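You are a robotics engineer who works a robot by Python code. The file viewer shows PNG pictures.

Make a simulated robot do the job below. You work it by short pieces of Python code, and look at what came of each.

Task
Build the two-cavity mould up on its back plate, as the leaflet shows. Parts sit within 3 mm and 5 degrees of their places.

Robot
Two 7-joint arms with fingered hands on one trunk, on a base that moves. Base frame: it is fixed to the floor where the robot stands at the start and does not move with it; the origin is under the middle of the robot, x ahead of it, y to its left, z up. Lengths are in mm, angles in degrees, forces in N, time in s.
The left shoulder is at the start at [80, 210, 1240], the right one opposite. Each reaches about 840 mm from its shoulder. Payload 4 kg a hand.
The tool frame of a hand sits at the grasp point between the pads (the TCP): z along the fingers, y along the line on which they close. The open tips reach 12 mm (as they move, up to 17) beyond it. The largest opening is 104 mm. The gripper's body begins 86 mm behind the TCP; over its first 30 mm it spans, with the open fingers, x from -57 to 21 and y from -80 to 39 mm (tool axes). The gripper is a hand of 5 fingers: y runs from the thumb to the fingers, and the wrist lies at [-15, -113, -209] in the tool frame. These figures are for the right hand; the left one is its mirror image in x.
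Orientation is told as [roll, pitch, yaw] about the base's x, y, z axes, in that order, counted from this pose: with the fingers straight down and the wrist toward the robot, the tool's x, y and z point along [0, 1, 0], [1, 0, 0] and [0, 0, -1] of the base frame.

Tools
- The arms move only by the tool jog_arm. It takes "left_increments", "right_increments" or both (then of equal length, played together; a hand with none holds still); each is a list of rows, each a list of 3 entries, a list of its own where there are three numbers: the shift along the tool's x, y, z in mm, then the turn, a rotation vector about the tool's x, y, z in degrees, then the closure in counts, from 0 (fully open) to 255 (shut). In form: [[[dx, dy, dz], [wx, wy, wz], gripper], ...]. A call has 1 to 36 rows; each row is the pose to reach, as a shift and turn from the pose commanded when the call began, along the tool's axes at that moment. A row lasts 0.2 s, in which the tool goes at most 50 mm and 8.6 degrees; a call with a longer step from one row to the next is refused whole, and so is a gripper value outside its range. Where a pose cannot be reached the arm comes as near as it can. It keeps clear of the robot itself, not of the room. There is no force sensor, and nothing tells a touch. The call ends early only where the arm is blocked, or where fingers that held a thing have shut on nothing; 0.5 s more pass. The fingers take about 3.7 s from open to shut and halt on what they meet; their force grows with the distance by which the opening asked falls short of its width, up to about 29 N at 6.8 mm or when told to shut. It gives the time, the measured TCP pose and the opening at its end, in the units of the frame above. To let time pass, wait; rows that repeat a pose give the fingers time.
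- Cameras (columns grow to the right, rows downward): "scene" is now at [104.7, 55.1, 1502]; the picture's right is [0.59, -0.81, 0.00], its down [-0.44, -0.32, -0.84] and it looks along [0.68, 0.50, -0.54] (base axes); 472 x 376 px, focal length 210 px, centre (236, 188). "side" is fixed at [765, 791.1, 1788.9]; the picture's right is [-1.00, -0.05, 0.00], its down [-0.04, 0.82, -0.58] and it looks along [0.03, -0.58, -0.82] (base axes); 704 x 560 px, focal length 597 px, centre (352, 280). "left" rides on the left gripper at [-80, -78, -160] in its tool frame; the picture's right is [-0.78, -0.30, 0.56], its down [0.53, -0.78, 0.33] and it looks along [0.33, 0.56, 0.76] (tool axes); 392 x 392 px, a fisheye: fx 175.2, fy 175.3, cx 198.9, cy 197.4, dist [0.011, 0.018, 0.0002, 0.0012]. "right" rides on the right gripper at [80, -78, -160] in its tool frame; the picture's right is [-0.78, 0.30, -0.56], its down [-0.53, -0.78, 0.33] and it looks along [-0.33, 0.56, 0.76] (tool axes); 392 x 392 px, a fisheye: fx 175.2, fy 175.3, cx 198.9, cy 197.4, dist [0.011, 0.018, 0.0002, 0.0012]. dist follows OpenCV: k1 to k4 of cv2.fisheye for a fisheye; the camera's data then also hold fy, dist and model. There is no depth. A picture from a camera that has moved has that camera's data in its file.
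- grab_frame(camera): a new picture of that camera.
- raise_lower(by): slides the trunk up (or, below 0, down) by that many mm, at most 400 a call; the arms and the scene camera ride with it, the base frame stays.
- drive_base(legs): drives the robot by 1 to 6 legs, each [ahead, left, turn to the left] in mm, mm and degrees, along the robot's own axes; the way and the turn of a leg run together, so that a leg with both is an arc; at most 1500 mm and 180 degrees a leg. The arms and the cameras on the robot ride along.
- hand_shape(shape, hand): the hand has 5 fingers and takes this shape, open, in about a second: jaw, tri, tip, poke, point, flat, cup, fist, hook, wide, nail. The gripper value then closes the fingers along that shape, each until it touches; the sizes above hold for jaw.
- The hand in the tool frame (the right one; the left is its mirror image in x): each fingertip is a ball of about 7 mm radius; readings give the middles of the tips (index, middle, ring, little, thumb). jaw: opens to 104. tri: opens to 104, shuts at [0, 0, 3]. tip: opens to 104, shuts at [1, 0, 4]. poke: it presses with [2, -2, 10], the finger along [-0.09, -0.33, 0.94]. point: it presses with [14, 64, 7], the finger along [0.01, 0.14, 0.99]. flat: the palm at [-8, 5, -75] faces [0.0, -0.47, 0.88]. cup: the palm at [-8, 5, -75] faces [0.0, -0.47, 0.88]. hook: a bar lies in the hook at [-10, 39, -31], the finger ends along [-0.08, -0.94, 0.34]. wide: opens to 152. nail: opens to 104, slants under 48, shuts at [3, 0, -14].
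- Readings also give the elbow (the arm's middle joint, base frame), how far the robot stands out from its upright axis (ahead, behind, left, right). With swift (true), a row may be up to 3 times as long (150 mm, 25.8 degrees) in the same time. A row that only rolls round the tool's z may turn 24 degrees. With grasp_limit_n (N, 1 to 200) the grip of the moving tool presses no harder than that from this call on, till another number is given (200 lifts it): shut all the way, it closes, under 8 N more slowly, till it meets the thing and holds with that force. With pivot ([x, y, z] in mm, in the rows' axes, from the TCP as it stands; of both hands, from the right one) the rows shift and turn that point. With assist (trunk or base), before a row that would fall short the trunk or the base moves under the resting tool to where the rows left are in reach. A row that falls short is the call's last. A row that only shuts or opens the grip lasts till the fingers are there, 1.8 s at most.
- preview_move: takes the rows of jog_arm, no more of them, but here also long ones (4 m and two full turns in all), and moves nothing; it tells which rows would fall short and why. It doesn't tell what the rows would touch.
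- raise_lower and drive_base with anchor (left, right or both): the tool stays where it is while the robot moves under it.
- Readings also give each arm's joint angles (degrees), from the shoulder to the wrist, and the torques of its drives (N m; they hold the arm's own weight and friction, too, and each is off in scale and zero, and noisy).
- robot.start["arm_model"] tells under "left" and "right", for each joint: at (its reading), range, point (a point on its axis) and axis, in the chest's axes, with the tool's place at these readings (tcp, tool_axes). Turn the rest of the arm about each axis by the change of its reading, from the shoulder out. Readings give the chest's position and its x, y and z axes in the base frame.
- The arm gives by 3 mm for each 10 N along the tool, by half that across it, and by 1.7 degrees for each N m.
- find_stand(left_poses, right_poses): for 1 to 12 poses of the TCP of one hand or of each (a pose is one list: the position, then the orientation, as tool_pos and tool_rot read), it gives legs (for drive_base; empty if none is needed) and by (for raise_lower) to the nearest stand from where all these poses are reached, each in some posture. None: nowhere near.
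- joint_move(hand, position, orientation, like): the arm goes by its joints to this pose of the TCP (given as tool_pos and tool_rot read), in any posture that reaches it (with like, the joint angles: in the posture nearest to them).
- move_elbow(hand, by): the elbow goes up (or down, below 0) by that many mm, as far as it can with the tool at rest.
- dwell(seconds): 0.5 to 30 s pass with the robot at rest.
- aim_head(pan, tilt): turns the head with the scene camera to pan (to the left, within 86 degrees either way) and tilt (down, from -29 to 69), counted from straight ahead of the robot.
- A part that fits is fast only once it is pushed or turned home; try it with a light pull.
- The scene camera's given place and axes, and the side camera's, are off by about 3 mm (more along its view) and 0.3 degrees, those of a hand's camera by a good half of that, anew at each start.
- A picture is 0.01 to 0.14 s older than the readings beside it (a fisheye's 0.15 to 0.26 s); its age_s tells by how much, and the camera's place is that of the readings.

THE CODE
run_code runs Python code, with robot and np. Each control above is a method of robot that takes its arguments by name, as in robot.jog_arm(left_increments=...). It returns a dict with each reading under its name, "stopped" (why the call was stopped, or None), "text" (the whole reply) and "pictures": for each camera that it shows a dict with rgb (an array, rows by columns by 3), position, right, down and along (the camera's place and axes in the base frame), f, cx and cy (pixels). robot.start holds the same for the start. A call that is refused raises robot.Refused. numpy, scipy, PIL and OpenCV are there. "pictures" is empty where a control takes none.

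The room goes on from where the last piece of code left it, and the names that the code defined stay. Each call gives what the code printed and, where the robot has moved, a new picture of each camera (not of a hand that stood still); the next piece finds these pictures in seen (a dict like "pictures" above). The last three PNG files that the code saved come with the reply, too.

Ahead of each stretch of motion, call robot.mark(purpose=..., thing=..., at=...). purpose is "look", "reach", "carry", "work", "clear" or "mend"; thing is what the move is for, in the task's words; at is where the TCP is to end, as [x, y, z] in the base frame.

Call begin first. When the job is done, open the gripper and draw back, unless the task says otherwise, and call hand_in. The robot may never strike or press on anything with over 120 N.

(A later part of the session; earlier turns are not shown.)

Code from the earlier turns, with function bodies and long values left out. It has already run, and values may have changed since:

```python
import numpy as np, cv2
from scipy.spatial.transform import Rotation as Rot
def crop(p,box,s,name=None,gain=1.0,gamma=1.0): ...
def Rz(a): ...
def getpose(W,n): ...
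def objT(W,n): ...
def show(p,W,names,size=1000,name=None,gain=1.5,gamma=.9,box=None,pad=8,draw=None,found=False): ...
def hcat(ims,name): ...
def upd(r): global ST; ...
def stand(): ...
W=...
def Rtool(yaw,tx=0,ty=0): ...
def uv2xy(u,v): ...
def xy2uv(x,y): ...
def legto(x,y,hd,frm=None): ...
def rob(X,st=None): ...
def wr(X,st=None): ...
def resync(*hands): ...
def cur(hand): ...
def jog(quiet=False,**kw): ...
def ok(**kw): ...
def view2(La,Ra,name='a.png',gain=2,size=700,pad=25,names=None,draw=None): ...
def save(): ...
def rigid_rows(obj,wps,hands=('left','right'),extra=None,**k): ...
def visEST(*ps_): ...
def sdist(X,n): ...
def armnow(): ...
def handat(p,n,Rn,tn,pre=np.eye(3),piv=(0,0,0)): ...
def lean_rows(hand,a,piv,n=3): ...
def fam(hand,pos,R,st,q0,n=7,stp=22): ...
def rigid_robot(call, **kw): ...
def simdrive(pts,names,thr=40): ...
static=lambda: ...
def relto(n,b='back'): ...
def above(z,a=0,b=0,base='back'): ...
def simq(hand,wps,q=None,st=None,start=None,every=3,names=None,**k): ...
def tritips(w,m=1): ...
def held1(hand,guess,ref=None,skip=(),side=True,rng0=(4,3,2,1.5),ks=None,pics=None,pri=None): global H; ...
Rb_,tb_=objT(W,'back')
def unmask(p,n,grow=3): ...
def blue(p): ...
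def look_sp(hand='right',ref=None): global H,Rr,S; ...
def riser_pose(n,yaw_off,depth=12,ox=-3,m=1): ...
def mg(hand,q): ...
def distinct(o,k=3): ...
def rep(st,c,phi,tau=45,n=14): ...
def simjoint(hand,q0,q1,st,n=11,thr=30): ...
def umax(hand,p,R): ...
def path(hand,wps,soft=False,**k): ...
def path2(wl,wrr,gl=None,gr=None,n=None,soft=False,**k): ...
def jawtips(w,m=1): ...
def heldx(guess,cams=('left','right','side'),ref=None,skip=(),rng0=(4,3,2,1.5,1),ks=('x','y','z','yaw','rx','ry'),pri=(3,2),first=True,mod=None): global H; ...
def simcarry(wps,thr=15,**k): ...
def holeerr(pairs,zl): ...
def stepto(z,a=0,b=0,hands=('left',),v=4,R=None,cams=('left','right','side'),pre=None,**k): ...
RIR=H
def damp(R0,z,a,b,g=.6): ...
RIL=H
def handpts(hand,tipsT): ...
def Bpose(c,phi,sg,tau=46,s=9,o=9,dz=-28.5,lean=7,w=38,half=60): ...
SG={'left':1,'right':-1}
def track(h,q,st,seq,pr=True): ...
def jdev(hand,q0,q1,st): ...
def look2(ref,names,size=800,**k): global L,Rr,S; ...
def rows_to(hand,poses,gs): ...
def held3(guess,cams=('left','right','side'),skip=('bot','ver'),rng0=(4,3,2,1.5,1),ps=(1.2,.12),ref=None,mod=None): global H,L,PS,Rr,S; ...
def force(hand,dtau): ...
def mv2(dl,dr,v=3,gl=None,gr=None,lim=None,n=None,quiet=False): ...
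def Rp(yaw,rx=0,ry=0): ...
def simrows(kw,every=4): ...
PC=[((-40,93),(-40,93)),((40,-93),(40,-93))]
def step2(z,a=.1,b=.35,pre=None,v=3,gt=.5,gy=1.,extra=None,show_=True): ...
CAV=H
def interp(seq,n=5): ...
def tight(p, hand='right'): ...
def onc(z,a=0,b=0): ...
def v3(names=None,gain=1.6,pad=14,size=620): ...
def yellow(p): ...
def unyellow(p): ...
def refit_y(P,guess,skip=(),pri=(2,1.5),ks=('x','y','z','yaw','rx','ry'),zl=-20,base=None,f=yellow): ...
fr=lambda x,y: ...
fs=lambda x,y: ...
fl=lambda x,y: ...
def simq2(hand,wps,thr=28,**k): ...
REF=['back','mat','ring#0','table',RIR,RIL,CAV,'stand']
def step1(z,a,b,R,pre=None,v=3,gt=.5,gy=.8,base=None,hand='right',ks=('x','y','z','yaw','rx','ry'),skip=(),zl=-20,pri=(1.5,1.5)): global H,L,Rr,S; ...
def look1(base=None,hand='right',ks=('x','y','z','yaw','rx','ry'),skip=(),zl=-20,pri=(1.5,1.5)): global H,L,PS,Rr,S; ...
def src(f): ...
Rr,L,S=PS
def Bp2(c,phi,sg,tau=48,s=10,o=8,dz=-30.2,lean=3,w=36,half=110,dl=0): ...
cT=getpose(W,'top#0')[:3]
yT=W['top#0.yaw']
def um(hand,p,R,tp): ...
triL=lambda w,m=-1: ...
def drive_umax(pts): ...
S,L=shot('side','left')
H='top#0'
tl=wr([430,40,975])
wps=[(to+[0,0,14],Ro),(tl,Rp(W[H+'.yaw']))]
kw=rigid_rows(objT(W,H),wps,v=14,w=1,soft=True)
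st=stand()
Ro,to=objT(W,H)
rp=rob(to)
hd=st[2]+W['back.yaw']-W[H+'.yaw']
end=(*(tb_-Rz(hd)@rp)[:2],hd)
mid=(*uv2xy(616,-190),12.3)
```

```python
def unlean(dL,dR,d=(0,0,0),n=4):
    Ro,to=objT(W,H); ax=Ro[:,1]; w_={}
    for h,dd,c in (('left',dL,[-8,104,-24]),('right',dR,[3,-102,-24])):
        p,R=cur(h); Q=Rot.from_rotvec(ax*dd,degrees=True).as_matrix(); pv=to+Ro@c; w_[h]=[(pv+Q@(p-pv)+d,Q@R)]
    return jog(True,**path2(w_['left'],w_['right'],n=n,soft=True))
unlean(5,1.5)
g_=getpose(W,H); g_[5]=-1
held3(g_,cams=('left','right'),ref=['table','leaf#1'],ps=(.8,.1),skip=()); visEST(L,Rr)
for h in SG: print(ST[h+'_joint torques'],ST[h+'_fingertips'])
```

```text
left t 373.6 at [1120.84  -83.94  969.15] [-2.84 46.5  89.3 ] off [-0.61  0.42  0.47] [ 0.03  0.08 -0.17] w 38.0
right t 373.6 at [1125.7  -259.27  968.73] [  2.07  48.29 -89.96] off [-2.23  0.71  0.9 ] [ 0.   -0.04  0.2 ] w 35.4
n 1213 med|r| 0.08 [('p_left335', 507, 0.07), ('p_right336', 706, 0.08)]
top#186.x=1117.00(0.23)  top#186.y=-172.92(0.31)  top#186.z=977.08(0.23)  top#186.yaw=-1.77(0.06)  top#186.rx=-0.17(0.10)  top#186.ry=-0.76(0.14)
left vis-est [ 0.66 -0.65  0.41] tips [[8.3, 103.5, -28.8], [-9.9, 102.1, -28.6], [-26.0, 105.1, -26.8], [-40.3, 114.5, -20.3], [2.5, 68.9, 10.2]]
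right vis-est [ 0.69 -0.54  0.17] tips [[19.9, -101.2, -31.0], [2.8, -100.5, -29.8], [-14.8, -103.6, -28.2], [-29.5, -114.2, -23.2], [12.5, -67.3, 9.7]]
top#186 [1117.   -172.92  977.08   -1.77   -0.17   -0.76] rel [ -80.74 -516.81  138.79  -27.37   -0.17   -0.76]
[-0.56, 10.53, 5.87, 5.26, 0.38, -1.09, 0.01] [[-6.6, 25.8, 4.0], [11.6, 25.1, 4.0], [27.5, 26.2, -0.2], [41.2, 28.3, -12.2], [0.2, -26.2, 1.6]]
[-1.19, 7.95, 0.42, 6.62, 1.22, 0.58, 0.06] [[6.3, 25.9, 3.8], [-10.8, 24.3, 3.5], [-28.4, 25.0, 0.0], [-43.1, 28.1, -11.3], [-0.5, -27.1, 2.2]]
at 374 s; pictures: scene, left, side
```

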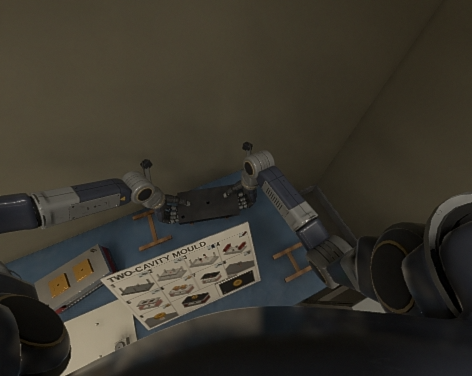

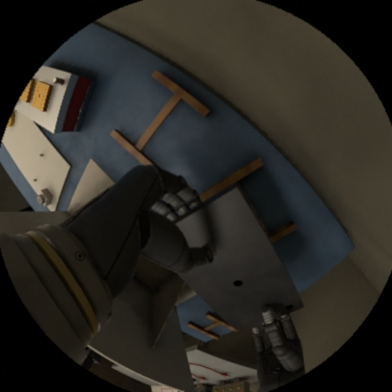

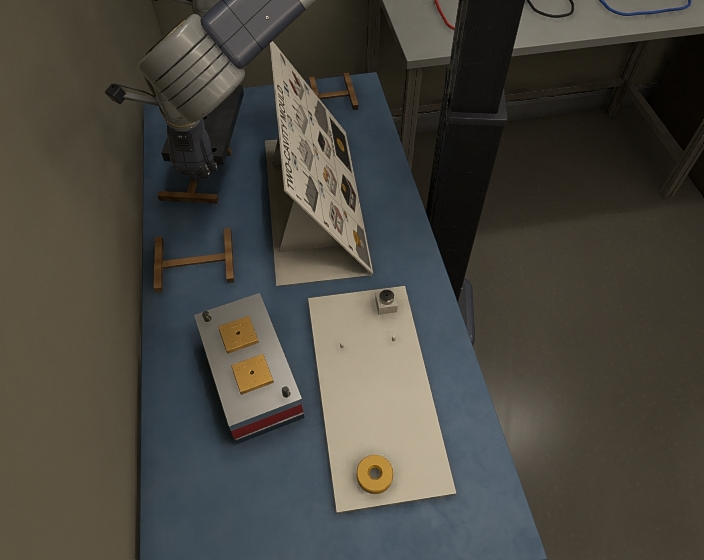

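```python
st=stand(); Ro,to=objT(W,H); rp=rob(to); hd=st[2]+W['back.yaw']-W[H+'.yaw']; end=(*(tb_-Rz(hd)@rp)[:2],hd)
lg=legto(*end); print(lg)
g_=rigid_robot(robot.drive_base,legs=[lg]); print(g_); armnow()
REF=['back','mat','ring#0','table',RIR,RIL,CAV,'stand']
held3(g_,skip=('bot','ver'),rng0=(6,4,3,2,1.5,1),ps=(3,.3))
hcat([show(p,W,[H,'back',RIL,RIR],size=660,gain=1.6) for p in (L,Rr,S)],'a.png')
```

```text
[-21.666246157424982, 320.9974444015088, 27.374343751929814]
stand (595.0, 99.9, 25.8, 1463.2) uv [601.73 -43.86]
[964.77 323.31 978.08  25.43  -0.17  -0.76]
left arm-leaflet 303; right arm-leaflet 47; 
n 2704 med|r| 0.11 [('p_left337', 895, 0.1), ('p_right338', 808, 0.1), ('p_side339', 1001, 0.13)]
top#187.x=966.88(0.10)  top#187.y=324.44(0.15)  top#187.z=977.88(0.22)  top#187.yaw=25.82(0.05)  top#187.rx=-0.29(0.08)  top#187.ry=0.53(0.13)
left vis-est [ 0.97 -0.99 -0.03] tips [[8.1, 103.2, -26.9], [-9.0, 102.2, -28.6], [-26.3, 105.6, -27.8], [-41.4, 114.1, -21.6], [2.3, 68.9, 10.5]]
right vis-est [-0.18 -0.78 -0.58] tips [[19.7, -100.2, -29.9], [3.1, -100.3, -29.6], [-13.2, -104.5, -29.1], [-29.3, -115.5, -22.7], [12.1, -67.3, 10.1]]
top#187 [966.88 324.44 977.88  25.82  -0.29   0.53] rel [ -1.17  -3.43 139.59   0.21  -0.29   0.53]
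at 386 s; pictures: scene, right, left, side, a.png
```

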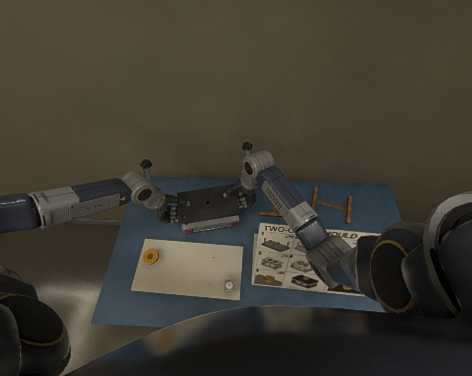

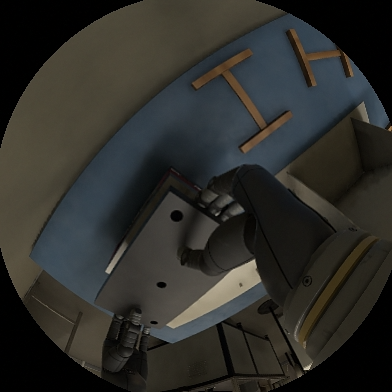

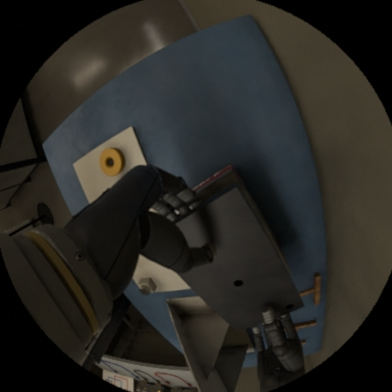

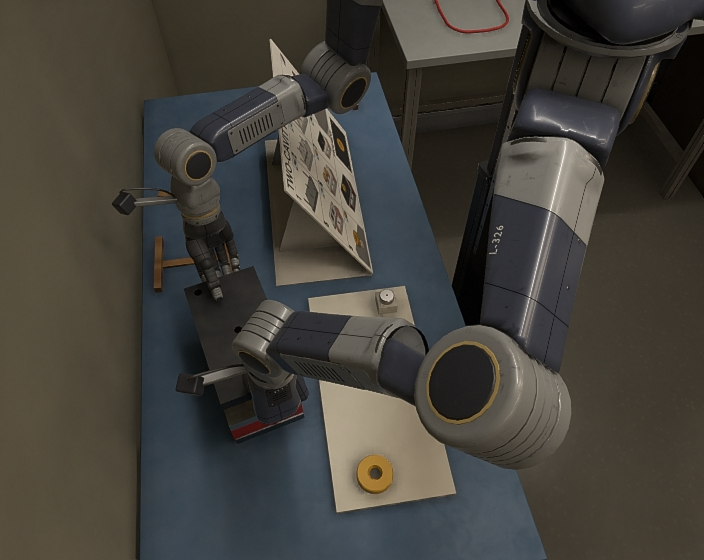

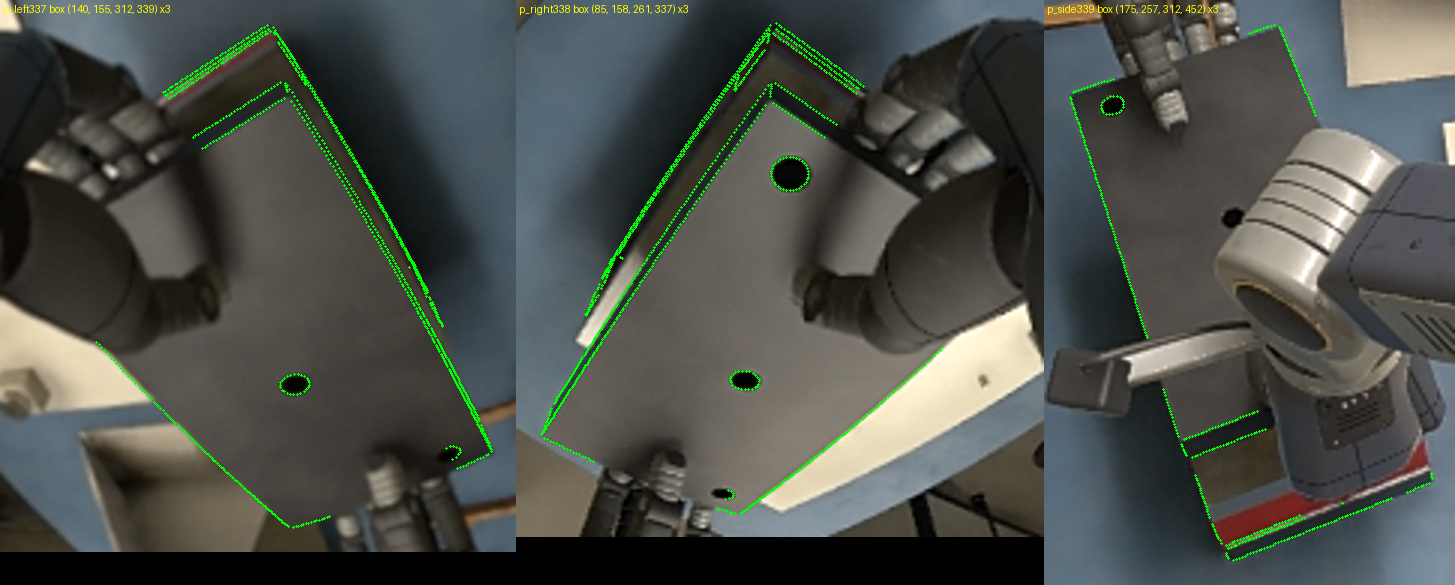

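```python
print(PC); resync()
e=step2(103.5,a=0,b=.35,v=9,gt=.5)
armnow()
```

```text
[((-40, 93), (-40, 93)), ((40, -93), (40, -93))]
left t 387.7 at [929.8  410.52 932.51] [ -2.9   46.73 116.48] off [ 0.52  0.62 -1.8 ] [-0.39  0.14  0.18] w 38.0
right t 387.7 at [1014.97  256.2   932.14] [  2.21  48.44 -62.45] off [-0.94 -0.25 -1.69] [-0.05  0.14  0.17] w 35.5
n 2746 med|r| 0.12 [('p_left340', 910, 0.12), ('p_right341', 848, 0.11), ('p_side342', 988, 0.15)]
top#188.x=966.67(0.09)  top#188.y=328.74(0.13)  top#188.z=940.86(0.18)  top#188.yaw=25.71(0.05)  top#188.rx=-0.08(0.08)  top#188.ry=0.30(0.12)
left vis-est [ 0.94 -1.18 -0.55] tips [[8.2, 103.2, -29.2], [-9.3, 101.9, -29.1], [-26.6, 105.2, -28.2], [-41.7, 114.3, -20.7], [2.2, 68.8, 10.2]]
right vis-est [ 0.7  -0.12 -1.14] tips [[19.6, -100.9, -30.5], [3.6, -101.6, -31.4], [-14.0, -104.5, -29.8], [-28.8, -115.6, -22.6], [12.1, -67.2, 9.9]]
top#188 [966.67 328.74 940.86  25.71  -0.08   0.3 ] rel [  0.5    0.54 102.57   0.11  -0.08   0.3 ]
hole-pin [[0.22, 0.44, 82.66], [0.57, 0.59, 82.48]]
left [-0.83, 10.81, 5.24, 5.24, 0.48, -0.81, 0.01]
right [-0.89, 7.53, 0.47, 6.78, 0.88, 0.56, 0.05]
left arm-leaflet 298; right arm-leaflet 31;
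at 388 s; pictures: scene, right, left, side, a.png
```

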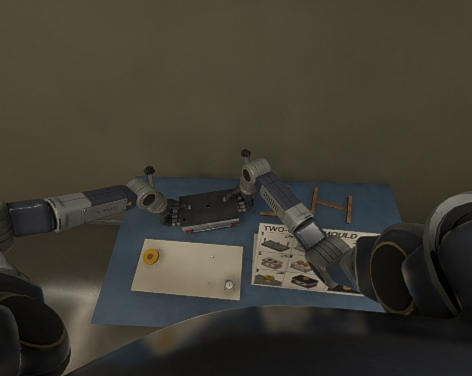

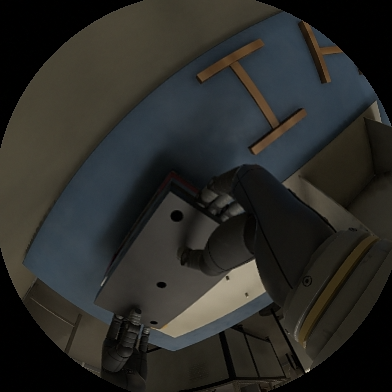

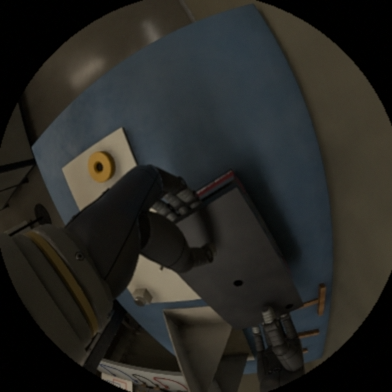

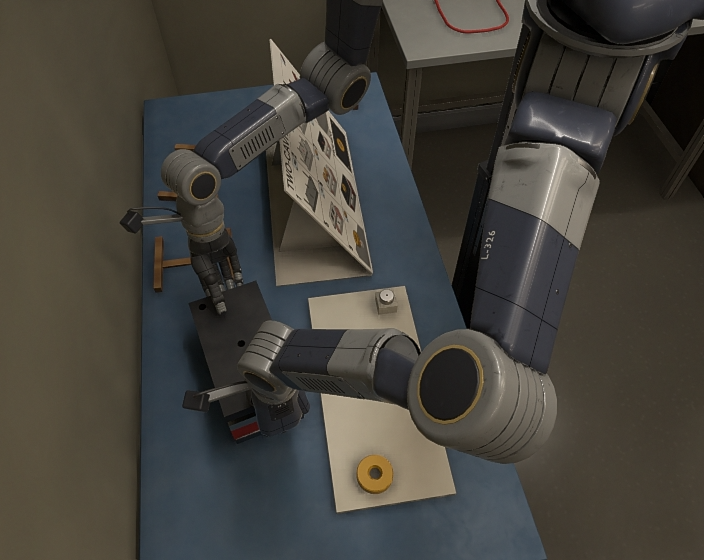

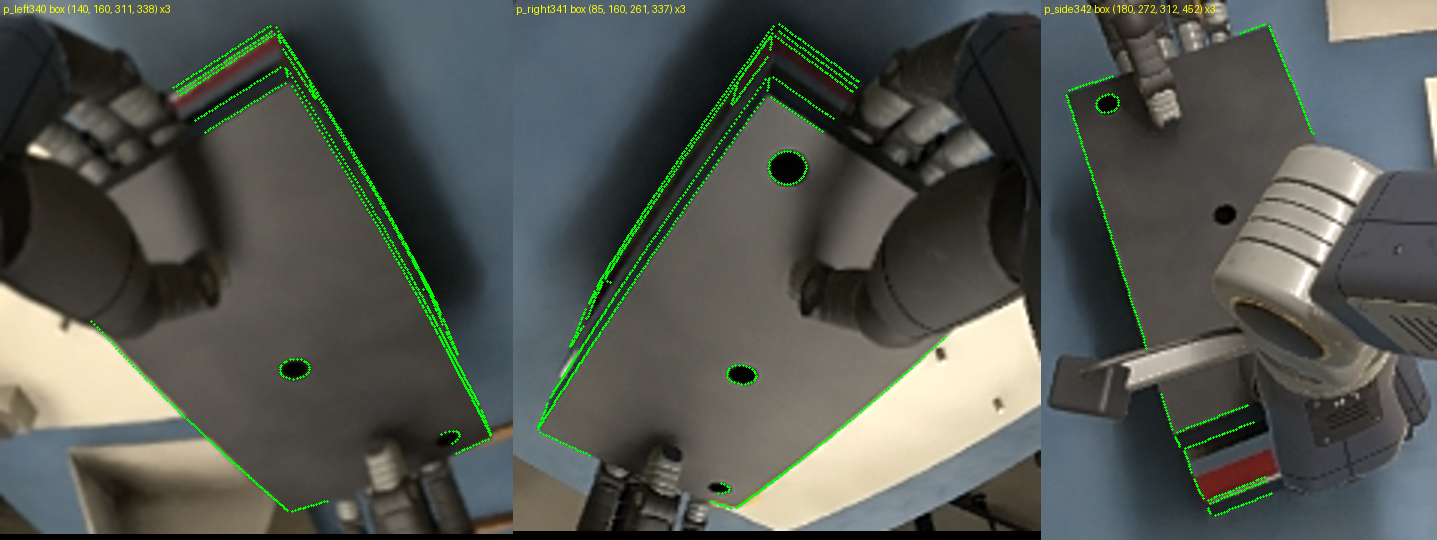

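```python
e=step2(97.5,a=0.1,b=.4,v=2,gt=.0,gy=.5)
armnow()
hcat([crop(Rr,(150,195,200,240),14,gain=3.5),crop(S,(188,295,222,325),21,gain=3.5)],'b.png')
```

```text
left t 389.2 at [928.91 409.97 927.88] [ -3.2   46.18 116.17] off [-1.29  1.26 -0.08] [0.35 0.14 0.06] w 36.8
right t 389.2 at [1014.8   254.24  928.84] [  2.08  48.25 -62.73] off [-1.06 -1.65  1.9 ] [-0.25  0.07 -0.03] w 35.5
n 2752 med|r| 0.11 [('p_left343', 913, 0.11), ('p_right344', 848, 0.1), ('p_side345', 991, 0.14)]
top#189.x=965.79(0.09)  top#189.y=328.38(0.13)  top#189.z=937.80(0.18)  top#189.yaw=25.46(0.04)  top#189.rx=-0.19(0.08)  top#189.ry=-0.16(0.11)
left vis-est [ 0.12 -0.46  1.31] tips [[8.8, 102.7, -29.1], [-9.0, 101.2, -28.2], [-25.3, 103.4, -27.2], [-40.2, 113.7, -20.0], [2.2, 68.7, 9.4]]
right vis-est [-0.09 -0.19  0.75] tips [[20.1, -100.9, -30.9], [2.6, -100.0, -28.8], [-13.3, -104.7, -28.6], [-30.0, -115.9, -22.4], [12.2, -67.8, 9.1]]
top#189 [965.79 328.38 937.8   25.46  -0.19  -0.16] rel [-0.45  0.6  99.51 -0.14 -0.19 -0.16]
hole-pin [[-0.16, 0.63, 79.09], [-0.63, 0.43, 79.94]]
left [-1.0, 10.2, 4.36, 4.6, 0.39, -0.71, 0.03]
right [-1.21, 7.4, 0.24, 5.12, 0.76, 0.69, 0.09]
left arm-leaflet 296; right arm-leaflet 29;
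at 389 s; pictures: scene, right, left, side, a.png, b.png
```

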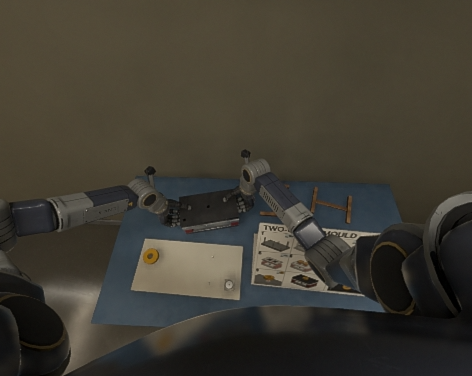

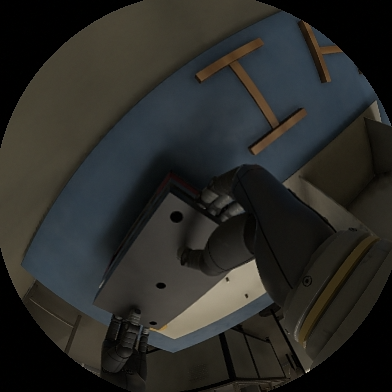

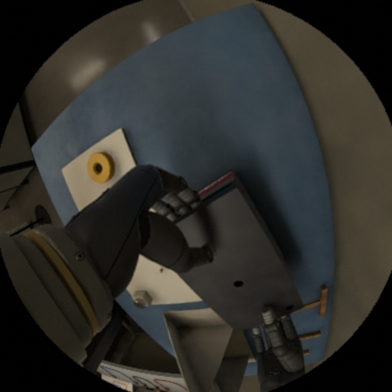

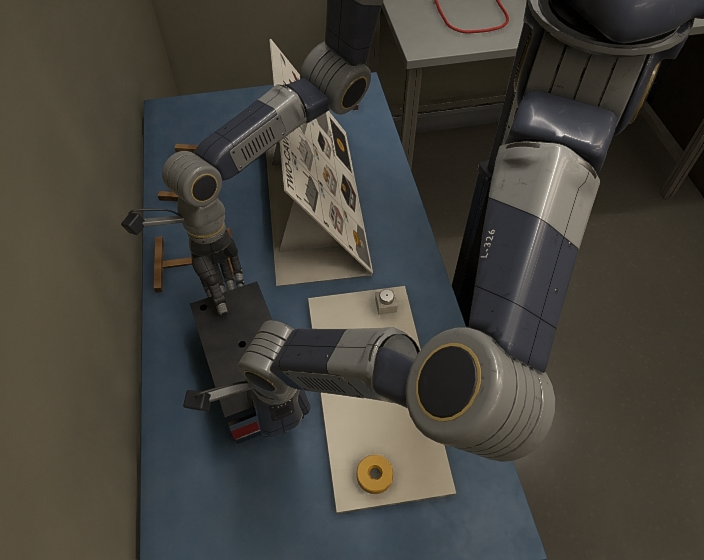

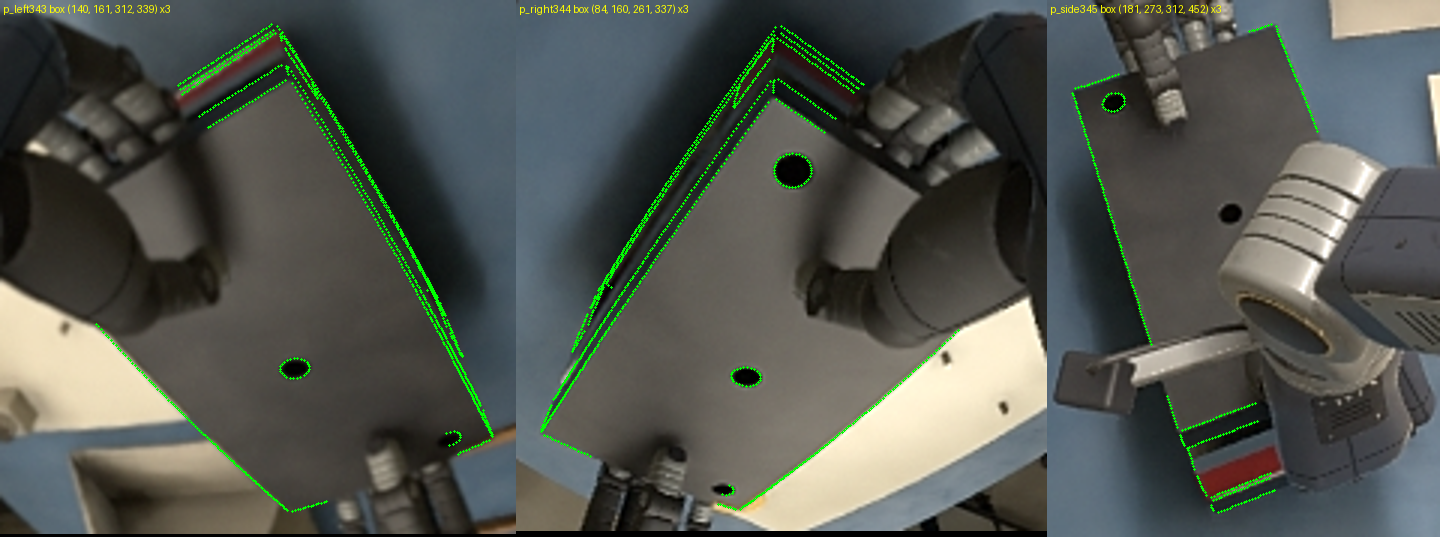

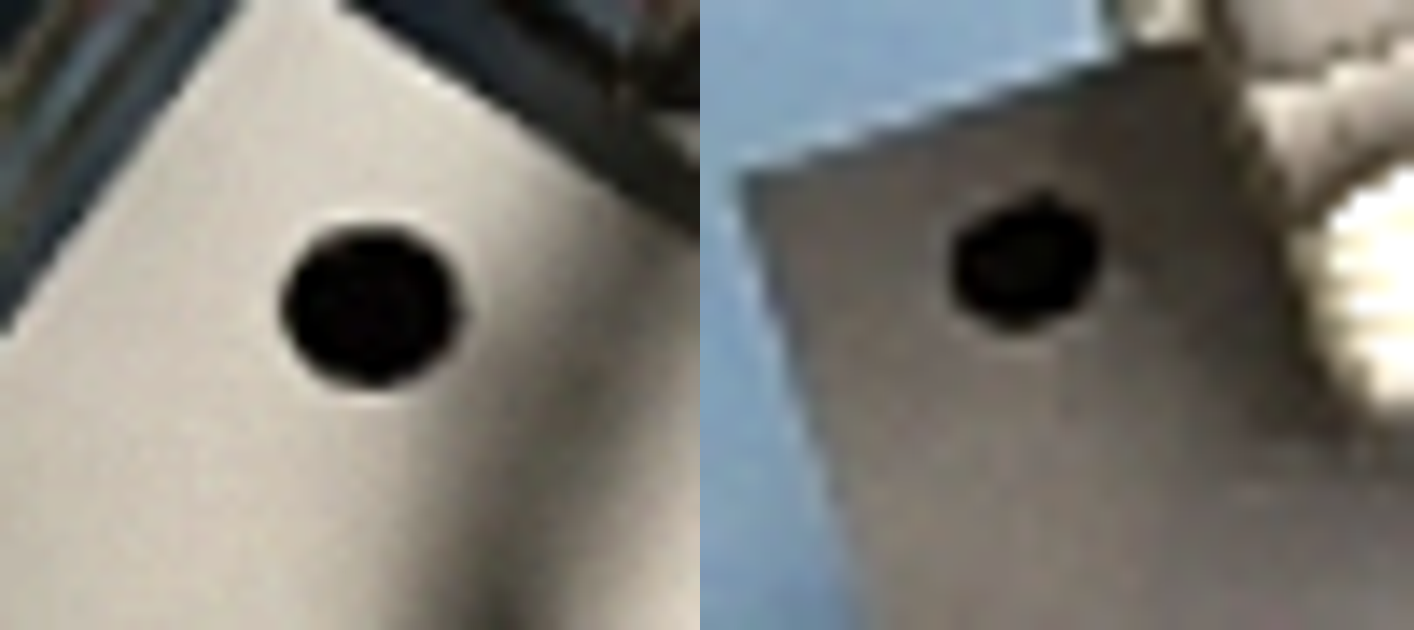

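```python
def spread(bl,br,dz,v=1.5,zg=None,al=0,ar=0,gl=None,gr=None,dzr=None):
    g_=getpose(W,H); mv2(Rb_@[al,bl,dz],Rb_@[ar,-br,dz if dzr is None else dzr],v=v,quiet=True,gl=gl,gr=gr)
    g_[2]=tb_[2]+zg if zg else g_[2]+dz
    held3(g_,rng0=(5,4,3,2,1.5,1)); visEST(L,Rr); e=holeerr(PC,-21.9)
    for h in SG: print(h,ST[h+'_joint torques'])
    hcat([show(p,W,[H,'back',RIL,RIR],size=660,gain=1.8) for p in (L,Rr,S)],'a.png'); armnow()
spread(3.5,4,-.7)
```

```text
left t 390.7 at [927.   412.17 928.25] [ -3.15  46.61 116.28] off [-1.29  0.26 -0.29] [-0.19 -0.07  0.11] w 37.1
right t 390.7 at [1015.35  253.6   928.59] [  2.2   48.42 -62.58] off [-1.72  2.17  0.85] [0.05 0.05 0.04] w 35.5
n 2761 med|r| 0.12 [('p_left346', 897, 0.1), ('p_right347', 860, 0.11), ('p_side348', 1004, 0.14)]
top#190.x=965.64(0.09)  top#190.y=328.21(0.13)  top#190.z=937.04(0.18)  top#190.yaw=25.51(0.05)  top#190.rx=-0.19(0.08)  top#190.ry=-0.33(0.11)
left vis-est [ 1.01 -1.18  0.37] tips [[8.9, 105.0, -28.9], [-8.9, 103.5, -28.0], [-25.3, 107.1, -26.6], [-40.9, 116.7, -21.1], [2.5, 71.2, 9.8]]
right vis-est [-0.4   1.02  0.18] tips [[20.0, -102.6, -30.4], [2.5, -101.7, -28.3], [-13.8, -106.0, -28.5], [-30.0, -116.7, -23.4], [12.2, -69.6, 9.7]]
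top#190 [965.64 328.21 937.04  25.51  -0.19  -0.33] rel [-0.66  0.51 98.75 -0.09 -0.19 -0.33]
hole-pin [[-0.38, 0.5, 76.32], [-0.68, 0.37, 77.39]]
left [1.13, 10.91, 2.08, 2.93, -0.12, 0.51, -0.01]
right [0.22, 6.21, 0.99, 3.63, -0.65, -0.27, 0.03]
left arm-leaflet 299; right arm-leaflet 28;
at 391 s; pictures: scene, side, a.png
```

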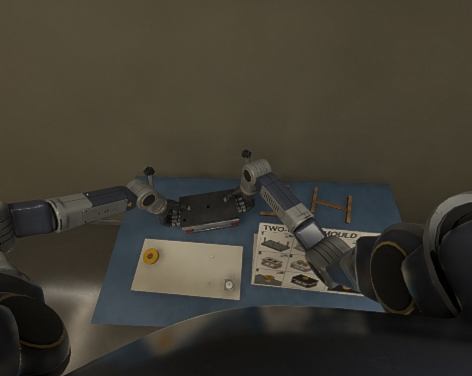

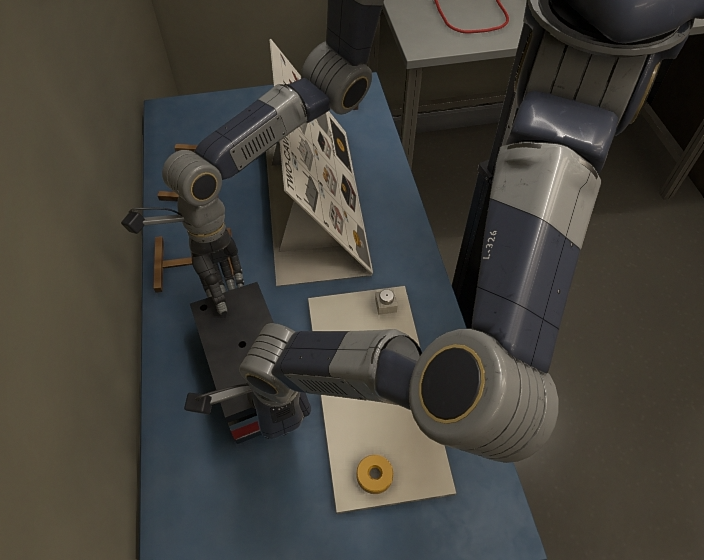

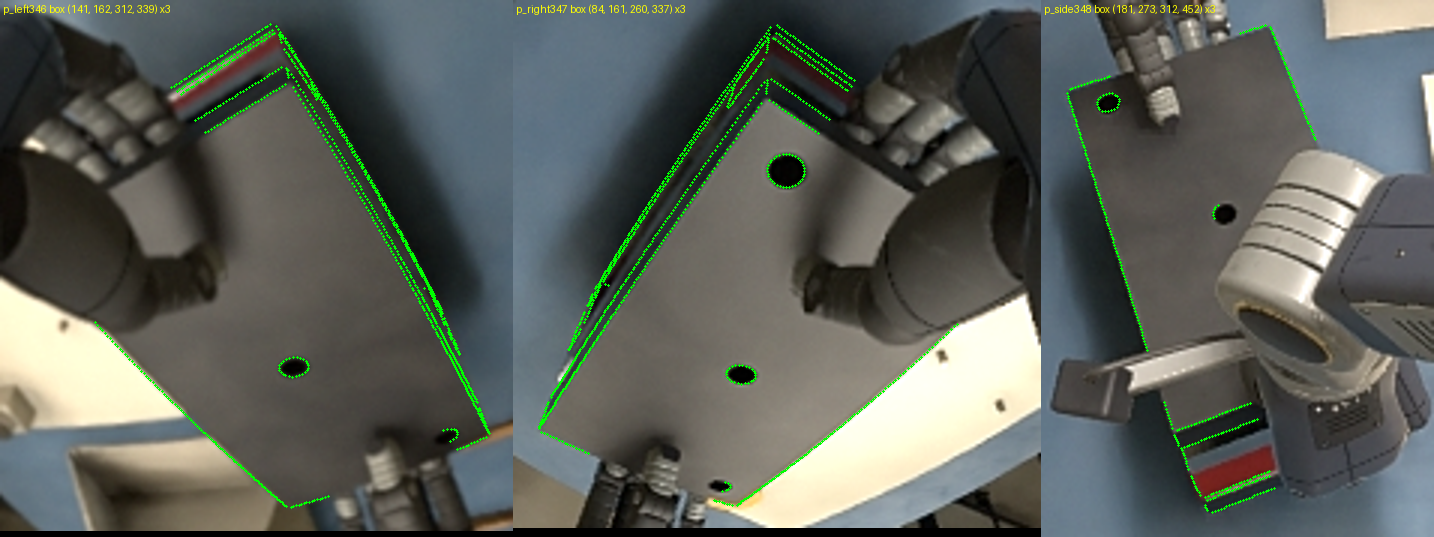

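```python
spread(5,7,-1.2,v=2.5)
```

```text
left t 392.2 at [926.22 415.41 928.35] [ -3.14  46.48 116.23] off [-0.41  0.07  0.77] [0.   0.02 0.01] w 37.5
right t 392.2 at [1021.05  242.86  926.74] [  2.55  48.43 -62.56] off [ 2.04 -4.15 -0.32] [ 0.14 -0.18 -0.22] w 38.3
n 2683 med|r| 0.17 [('p_left349', 886, 0.15), ('p_right350', 874, 0.2), ('p_side351', 923, 0.16)]
top#191.x=965.76(0.11)  top#191.y=326.64(0.17)  top#191.z=932.65(0.23)  top#191.yaw=25.90(0.06)  top#191.rx=1.58(0.10)  top#191.ry=-3.45(0.14)
left vis-est [ 0.83 -1.41  1.09] tips [[8.7, 109.0, -28.3], [-9.0, 107.7, -26.3], [-26.3, 112.5, -26.5], [-40.5, 121.3, -18.1], [4.2, 76.5, 11.9]]
right vis-est [ 2.49 -1.98 -1.29] tips [[19.0, -114.0, -26.3], [2.5, -119.2, -34.3], [-14.4, -117.1, -21.9], [-29.6, -127.3, -16.6], [14.3, -79.7, 13.2]]
top#191 [965.76 326.64 932.65  25.9    1.58  -3.45] rel [-1.23 -0.96 94.36  0.29  1.58 -3.45]
hole-pin [[-0.32, -0.53, 72.68], [0.48, -0.18, 72.35]]
left [1.23, 10.78, 1.79, 2.36, -0.09, 0.65, -0.05]
right [-1.63, 5.44, -0.28, 4.34, 0.81, 0.18, -0.02]
left arm-leaflet 303; right arm-leaflet 28;
at 392 s; pictures: scene, right, left, side, a.png
```

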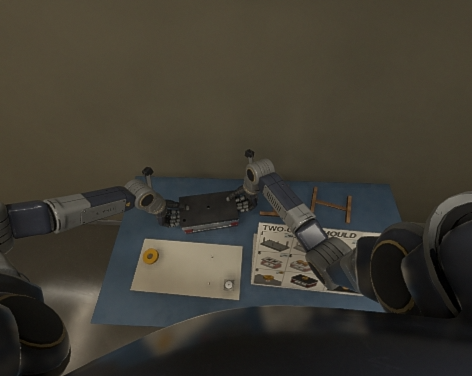

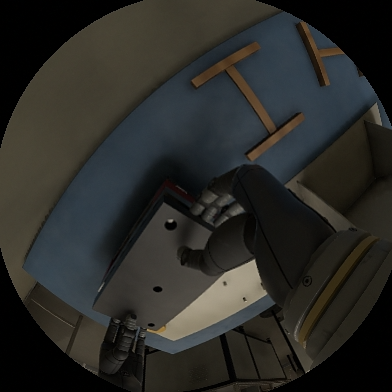

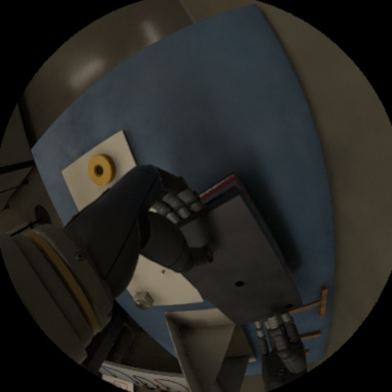

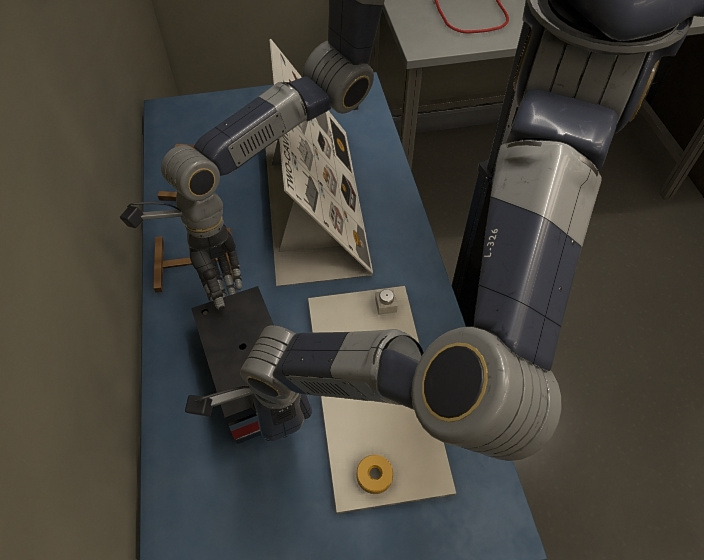

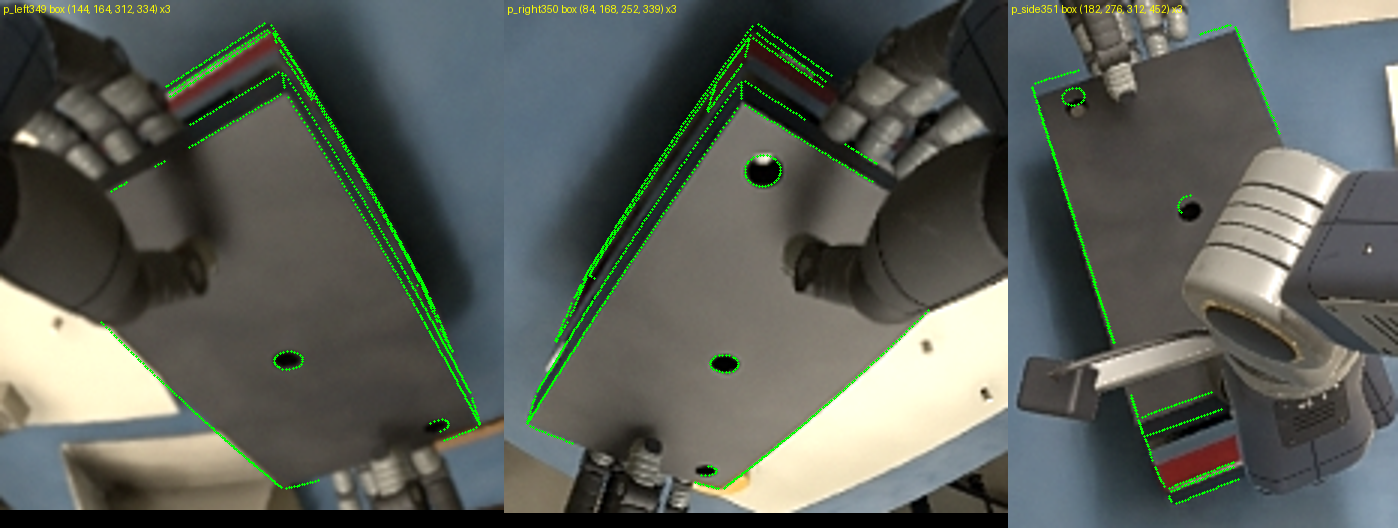

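```python
resync(); W[H+'.rx']=0; W[H+'.ry']=0; W[H+'.yaw']=W['back.yaw']; W[H+'.x'],W[H+'.y']=above(84,-.5,.4)[0][:2]
robot.mark(purpose='clear',thing='top plate',at=(cur('left')[0]+Rb_@[0,16,0]).round(1).tolist())
spread(16,8,-.5,v=3,zg=84,dzr=2)
```

```text
left t 394.0 at [917.52 431.45 927.01] [ -3.07  46.46 116.26] off [-1.78  1.61 -0.84] [-0.01  0.05 -0.03] w 38.3
right t 394.0 at [1023.28  239.95  928.96] [  2.67  48.51 -62.33] off [-1.23  4.31  0.21] [ 0.11 -0.03  0.15] w 35.2
n 2712 med|r| 0.12 [('p_left352', 877, 0.12), ('p_right353', 803, 0.1), ('p_side354', 1032, 0.13)]
top#192.x=966.28(0.09)  top#192.y=328.52(0.11)  top#192.z=922.97(0.18)  top#192.yaw=25.48(0.05)  top#192.rx=0.08(0.08)  top#192.ry=0.24(0.14)
left vis-est [ 0.57 -1.01 -0.6 ] tips [[7.7, 125.9, -17.1], [-9.5, 126.7, -18.6], [-26.8, 127.8, -15.9], [-42.2, 137.6, -9.7], [0.9, 92.2, 21.6]]
right vis-est [-0.66  2.03 -0.25] tips [[20.2, -118.5, -15.1], [3.1, -118.8, -15.2], [-14.5, -123.0, -14.4], [-29.8, -132.5, -9.0], [11.9, -85.3, 24.6]]
top#192 [966.28 328.52 922.97  25.48   0.08   0.24] rel [ 0.05  0.51 84.68 -0.13  0.08  0.24]
hole-pin [[0.16, 0.63, 63.09], [-0.25, 0.45, 62.47]]
left [0.45, 10.39, 2.98, 3.45, 0.08, 0.03, -0.03]
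right [-0.4, 6.18, 0.49, 4.18, 0.06, 0.06, 0.02]
left arm-leaflet 318; right arm-leaflet 27;
at 394 s; pictures: scene, right, left, side, a.png
```

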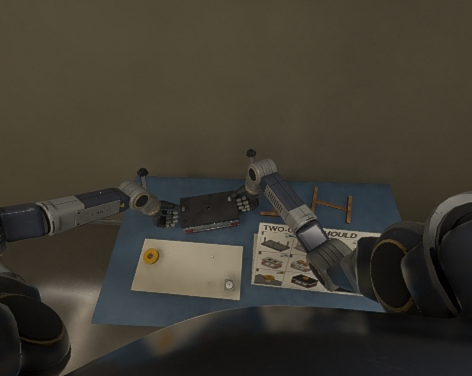

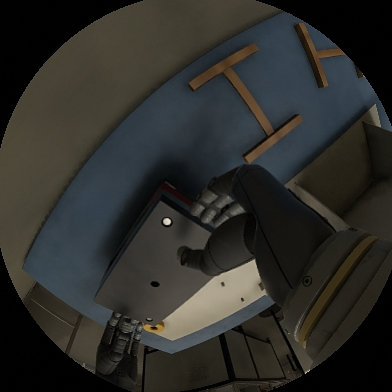

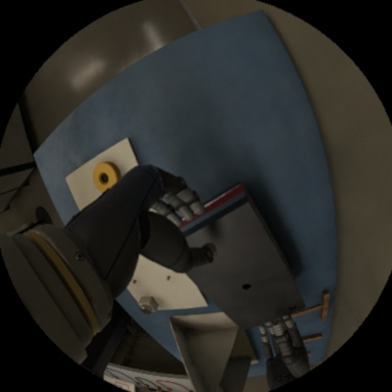

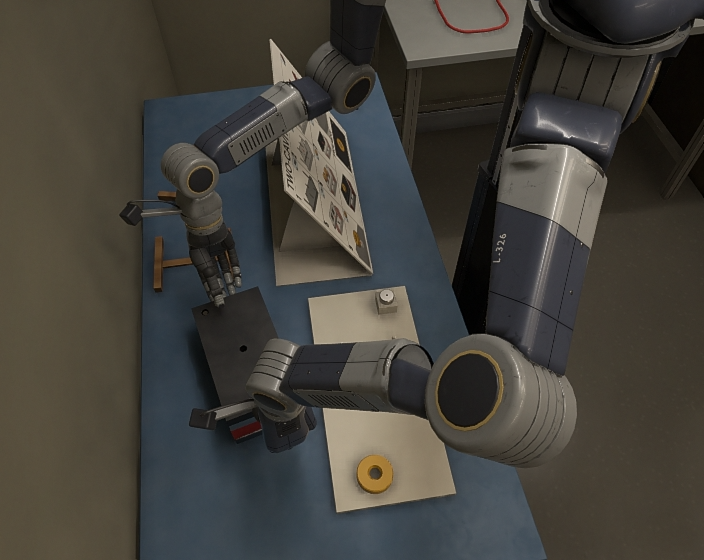

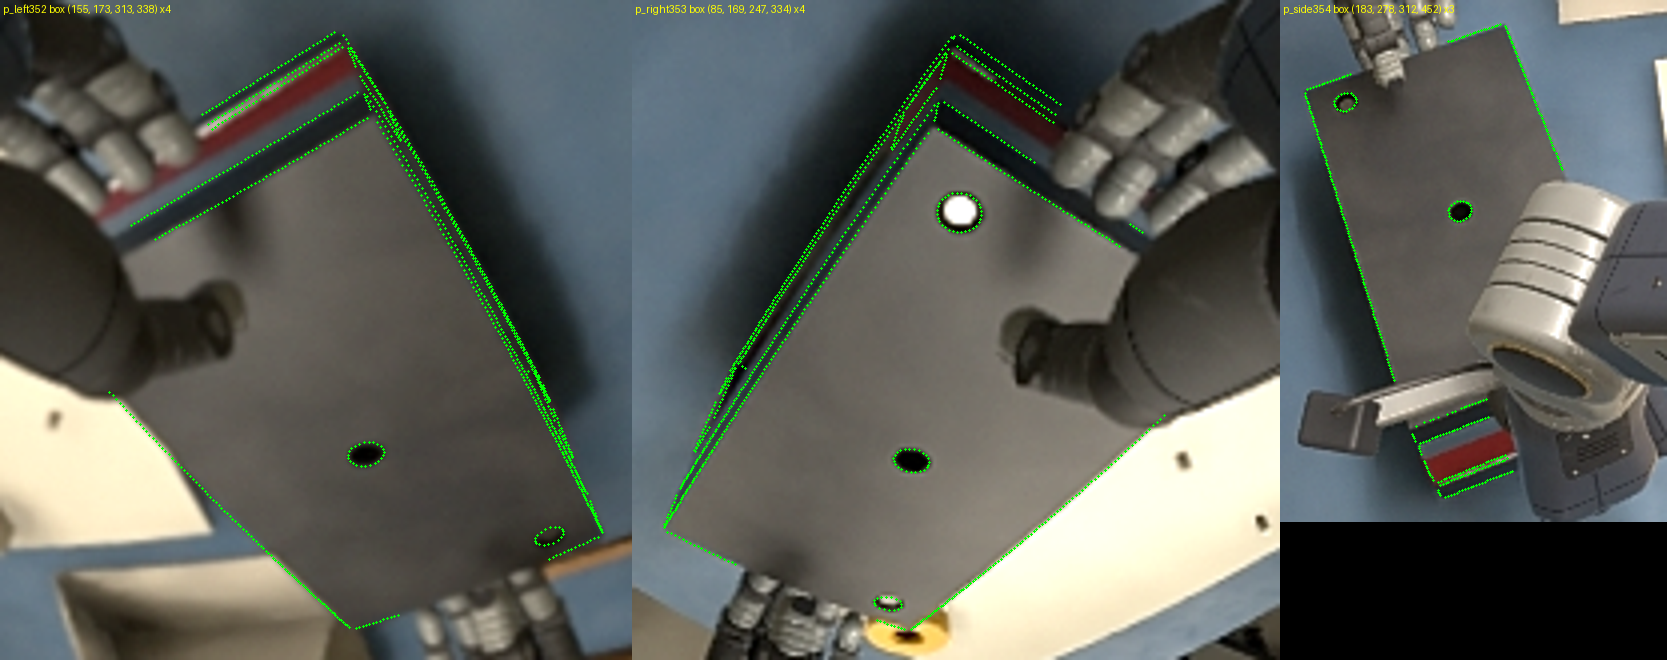

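```python
TOP=H; H=None; resync(); save(); REF=['back','mat','ring#0','table',RIR,RIL,CAV,TOP,'stand']
st=stand(); cB=getpose(W,'bush#0')[:3]; cRg=getpose(W,'ring#0')[:3]; Rt_,ct_=objT(W,TOP); print(rob(cB),rob(cRg),rob(ct_), getpose(W,'stand'))
for yw in (-90,-60,-30,0):
    print('right yaw',yw); R=Rtool(st[2]+yw); p,Rc=cur('right')
    seq=[('',(p,Rc)),('up',(p+Rb_@[0,-10,55],Rc)),('over',(cB+[0,0,70],R)),('bush',(cB+[0,0,-2],R)),('lift',(cB+[0,0,110],R)),('hover',(ct_+[0,0,45],R)),('set',(ct_+[0,0,10],R))]
    track('right',np.array(ST['right_joint angles']),st,interp(seq,8))
for yw in (90,45,0,-45):
    print('left yaw',yw); R=Rtool(st[2]+yw); p,Rc=cur('left')
    seq=[('',(p,Rc)),('up',(p+Rb_@[0,20,40],Rc)),('over',(cRg+[0,0,70],R)),('ring',(cRg+[0,0,-2],R)),('lift',(cRg+[0,0,130],R)),('hover',(ct_+[0,0,45],R)),('set',(ct_+[0,0,12],R))]
    track('left',np.array(ST['left_joint angles']),st,interp(seq,8))
```

```text
[154.57   8.34 864.04] [305.52 293.08 845.93] [433.73  44.15 922.97] [730.08 174.37 854.03  11.     0.     0.  ]
right yaw -90
   right up [ 19.  16. -37.  81.  20. -88. 107.] 0.0 el [ 790. -252.] 1169.0 leaf 51 umax 1170
   right over [-107.   12.   35.   70.  -17. -115.  163.] 10.8 el [ 692. -196.] 1165.0 leaf 165 umax 840
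   right bush [-104.   15.   35.   54.  -20. -103.  164.] 0.0 el [ 687. -179.] 1169.0 leaf 156 umax 840
   right lift [-107.    9.   32.   78.  -15. -115.  163.] 43.2 el [ 702. -213.] 1163.0 leaf 155 umax 840
   right hover [-58.  50.  45.  26. -64. -95. 132.] 0.0 el [786. -18.] 1260.0 leaf 165 umax 1105
   right set [-52.  53.  44.  11. -65. -89. 140.] 0.0 el [813. -18.] 1271.0 leaf 158 umax 1105
right yaw -60
   right up [ 19.  16. -37.  81.  20. -88. 107.] 0.0 el [ 790. -252.] 1169.0 leaf 51 umax 1170
   right over [ -64.    6.  -29.   77.  -15. -115.  149.] 0.3 el [ 738. -220.] 1162.0 leaf 123 umax 794
   right bush [ -66.    9.  -29.   60.  -11. -102.  155.] 0.0 el [ 741. -205.] 1163.0 leaf 122 umax 794
   right lift [-107.    3.   20.   85.  -22. -115.  142.] 23.3 el [ 720. -237.] 1162.0 leaf 137 umax 794
   right hover [-65.  35.  31.  49. -53. -90. 105.] 0.0 el [750. -75.] 1207.0 leaf 129 umax 1060
   right set [-63.  36.  30.  40. -54. -84. 110.] 0.0 el [757. -72.] 1210.0 leaf 121 umax 1060
right yaw -30
   right up [ 19.  16. -37.  81.  20. -88. 107.] 0.0 el [ 790. -252.] 1169.0 leaf 51 umax 1170
   right over [ -5. -20. -70.  85. -54. -91. 110.] 0.0 el [ 628. -281.] 1182.0 leaf 223 umax 800
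   right bush [  3. -16. -76.  69. -52. -82. 120.] 0.0 el [ 643. -265.] 1175.0 leaf 193 umax 800
   right lift [ -5. -21. -71.  93. -55. -97. 105.] 0.0 el [ 623. -283.] 1184.0 leaf 231 umax 800
   right hover [  90.  -33. -111.   66.  -66.  -65.   71.] 0.0 el [675. -82.] 1207.0 leaf 140 umax 1066
   right set [  93.  -32. -112.   59.  -68.  -61.   76.] 0.0 el [683. -84.] 1204.0 leaf 127 umax 1066
right yaw 0
   right up [ 19.  16. -37.  81.  20. -88. 107.] 0.0 el [ 790. -252.] 1169.0 leaf 51 umax 1170
   right over [-16. -33. -48.  94. -63. -62.  82.] 0.0 el [ 580. -326.] 1216.0 leaf 214 umax 809
   right bush [-14. -27. -48.  78. -66. -56.  94.] 0.0 el [ 601. -310.] 1200.0 leaf 179 umax 809
   right lift [-16. -35. -50. 102. -63. -67.  77.] 0.0 el [ 573. -331.] 1222.0 leaf 234 umax 809
   right hover [ -8.  15. -47.  78. -21. -67.  61.] 0.0 el [ 789. -224.] 1169.0 leaf 56 umax 1074
   right set [ -9.  15. -47.  71. -22. -62.  65.] 0.0 el [ 789. -223.] 1169.0 leaf 40 umax 1074
left yaw 90
   left up [  49.   70. -128.   82. -102.   43.  -46.] 0.0 el [762. 437.] 1374.0 leaf 347 umax 1073
   left over [  38.   63. -147.   89. -135.   78.   -3.] 0.0 el [806. 396.] 1343.0 leaf 245 umax 964
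   left ring [  36.   52. -147.   72. -138.   72.   -6.] 0.0 el [793. 369.] 1290.0 leaf 237 umax 964
   left lift [  42.   70. -143.  101. -133.   85.   -4.] 0.0 el [795. 419.] 1376.0 leaf 259 umax 964
   left hover [ -10.   62. -109.   51. -115.   94.  -17.] 0.0 el [904. 206.] 1328.0 leaf 115 umax 1142
   left set [ -14.   58. -109.   44. -115.   90.  -19.] 0.0 el [896. 190.] 1312.0 leaf 99 umax 1142
left yaw 45
   left up [  49.   70. -128.   82. -102.   43.  -46.] 0.0 el [762. 437.] 1374.0 leaf 347 umax 1073
   left over [  55.   60. -147.   96. -164.   74.  -44.] 37.2 el [731. 431.] 1329.0 leaf 276 umax 887
   left ring [  49.   50. -147.   77. -164.   67.  -43.] 44.9 el [744. 395.] 1284.0 leaf 257 umax 887
   left lift [  58.   69. -147.  109. -164.   79.  -42.] 25.9 el [724. 451.] 1370.0 leaf 297 umax 887
   left hover [   4.   56. -111.   74. -149.   89.  -44.] 0.0 el [873. 268.] 1301.0 leaf 88 umax 1065
   left set [   2.   53. -112.   68. -150.   85.  -44.] 0.0 el [868. 257.] 1288.0 leaf 68 umax 1065
left yaw 0
   left up [  49.   70. -128.   82. -102.   43.  -46.] 0.0 el [762. 437.] 1374.0 leaf 347 umax 1073
   left over [ 107.   54. -143.   94. -164.   23. -140.] 28.4 el [504. 393.] 1299.0 leaf 401 umax 890
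   left ring [ 107.   43. -143.   77. -164.   13. -146.] 28.6 el [521. 363.] 1256.0 leaf 390 umax 890
   left lift [ 107.   62. -141.  107. -164.   31. -135.] 23.6 el [494. 410.] 1334.0 leaf 409 umax 890
   left hover [   7.   74. -141.   88. -157.   57.  -51.] 0.0 el [910. 285.] 1398.0 leaf 147 umax 1068
   left set [   5.   69. -142.   82. -160.   55.  -49.] 0.0 el [906. 277.] 1373.0 leaf 134 umax 1068
left yaw -45
   left up [  49.   70. -128.   82. -102.   43.  -46.] 0.0 el [762. 437.] 1374.0 leaf 347 umax 1073
   left over [  86.   65. -147.   92. -145.    8. -172.] 31.6 el [585. 453.] 1353.0 leaf 415 umax 905
   left ring [  85.   53. -147.   75. -151.    3. -172.] 39.5 el [596. 424.] 1294.0 leaf 395 umax 905
   left lift [  87.   76. -147.  102. -139.    7. -172.] 21.8 el [581. 469.] 1409.0 leaf 436 umax 905
   left hover [  47.   46. -113.   87. -148.   36. -161.] 0.0 el [734. 377.] 1259.0 leaf 225 umax 1082
   left set [  46.   43. -114.   80. -149.   31. -162.] 0.0 el [733. 366.] 1249.0 leaf 215 umax 1082
at 394 s; pictures: none, as the robot has not moved
```

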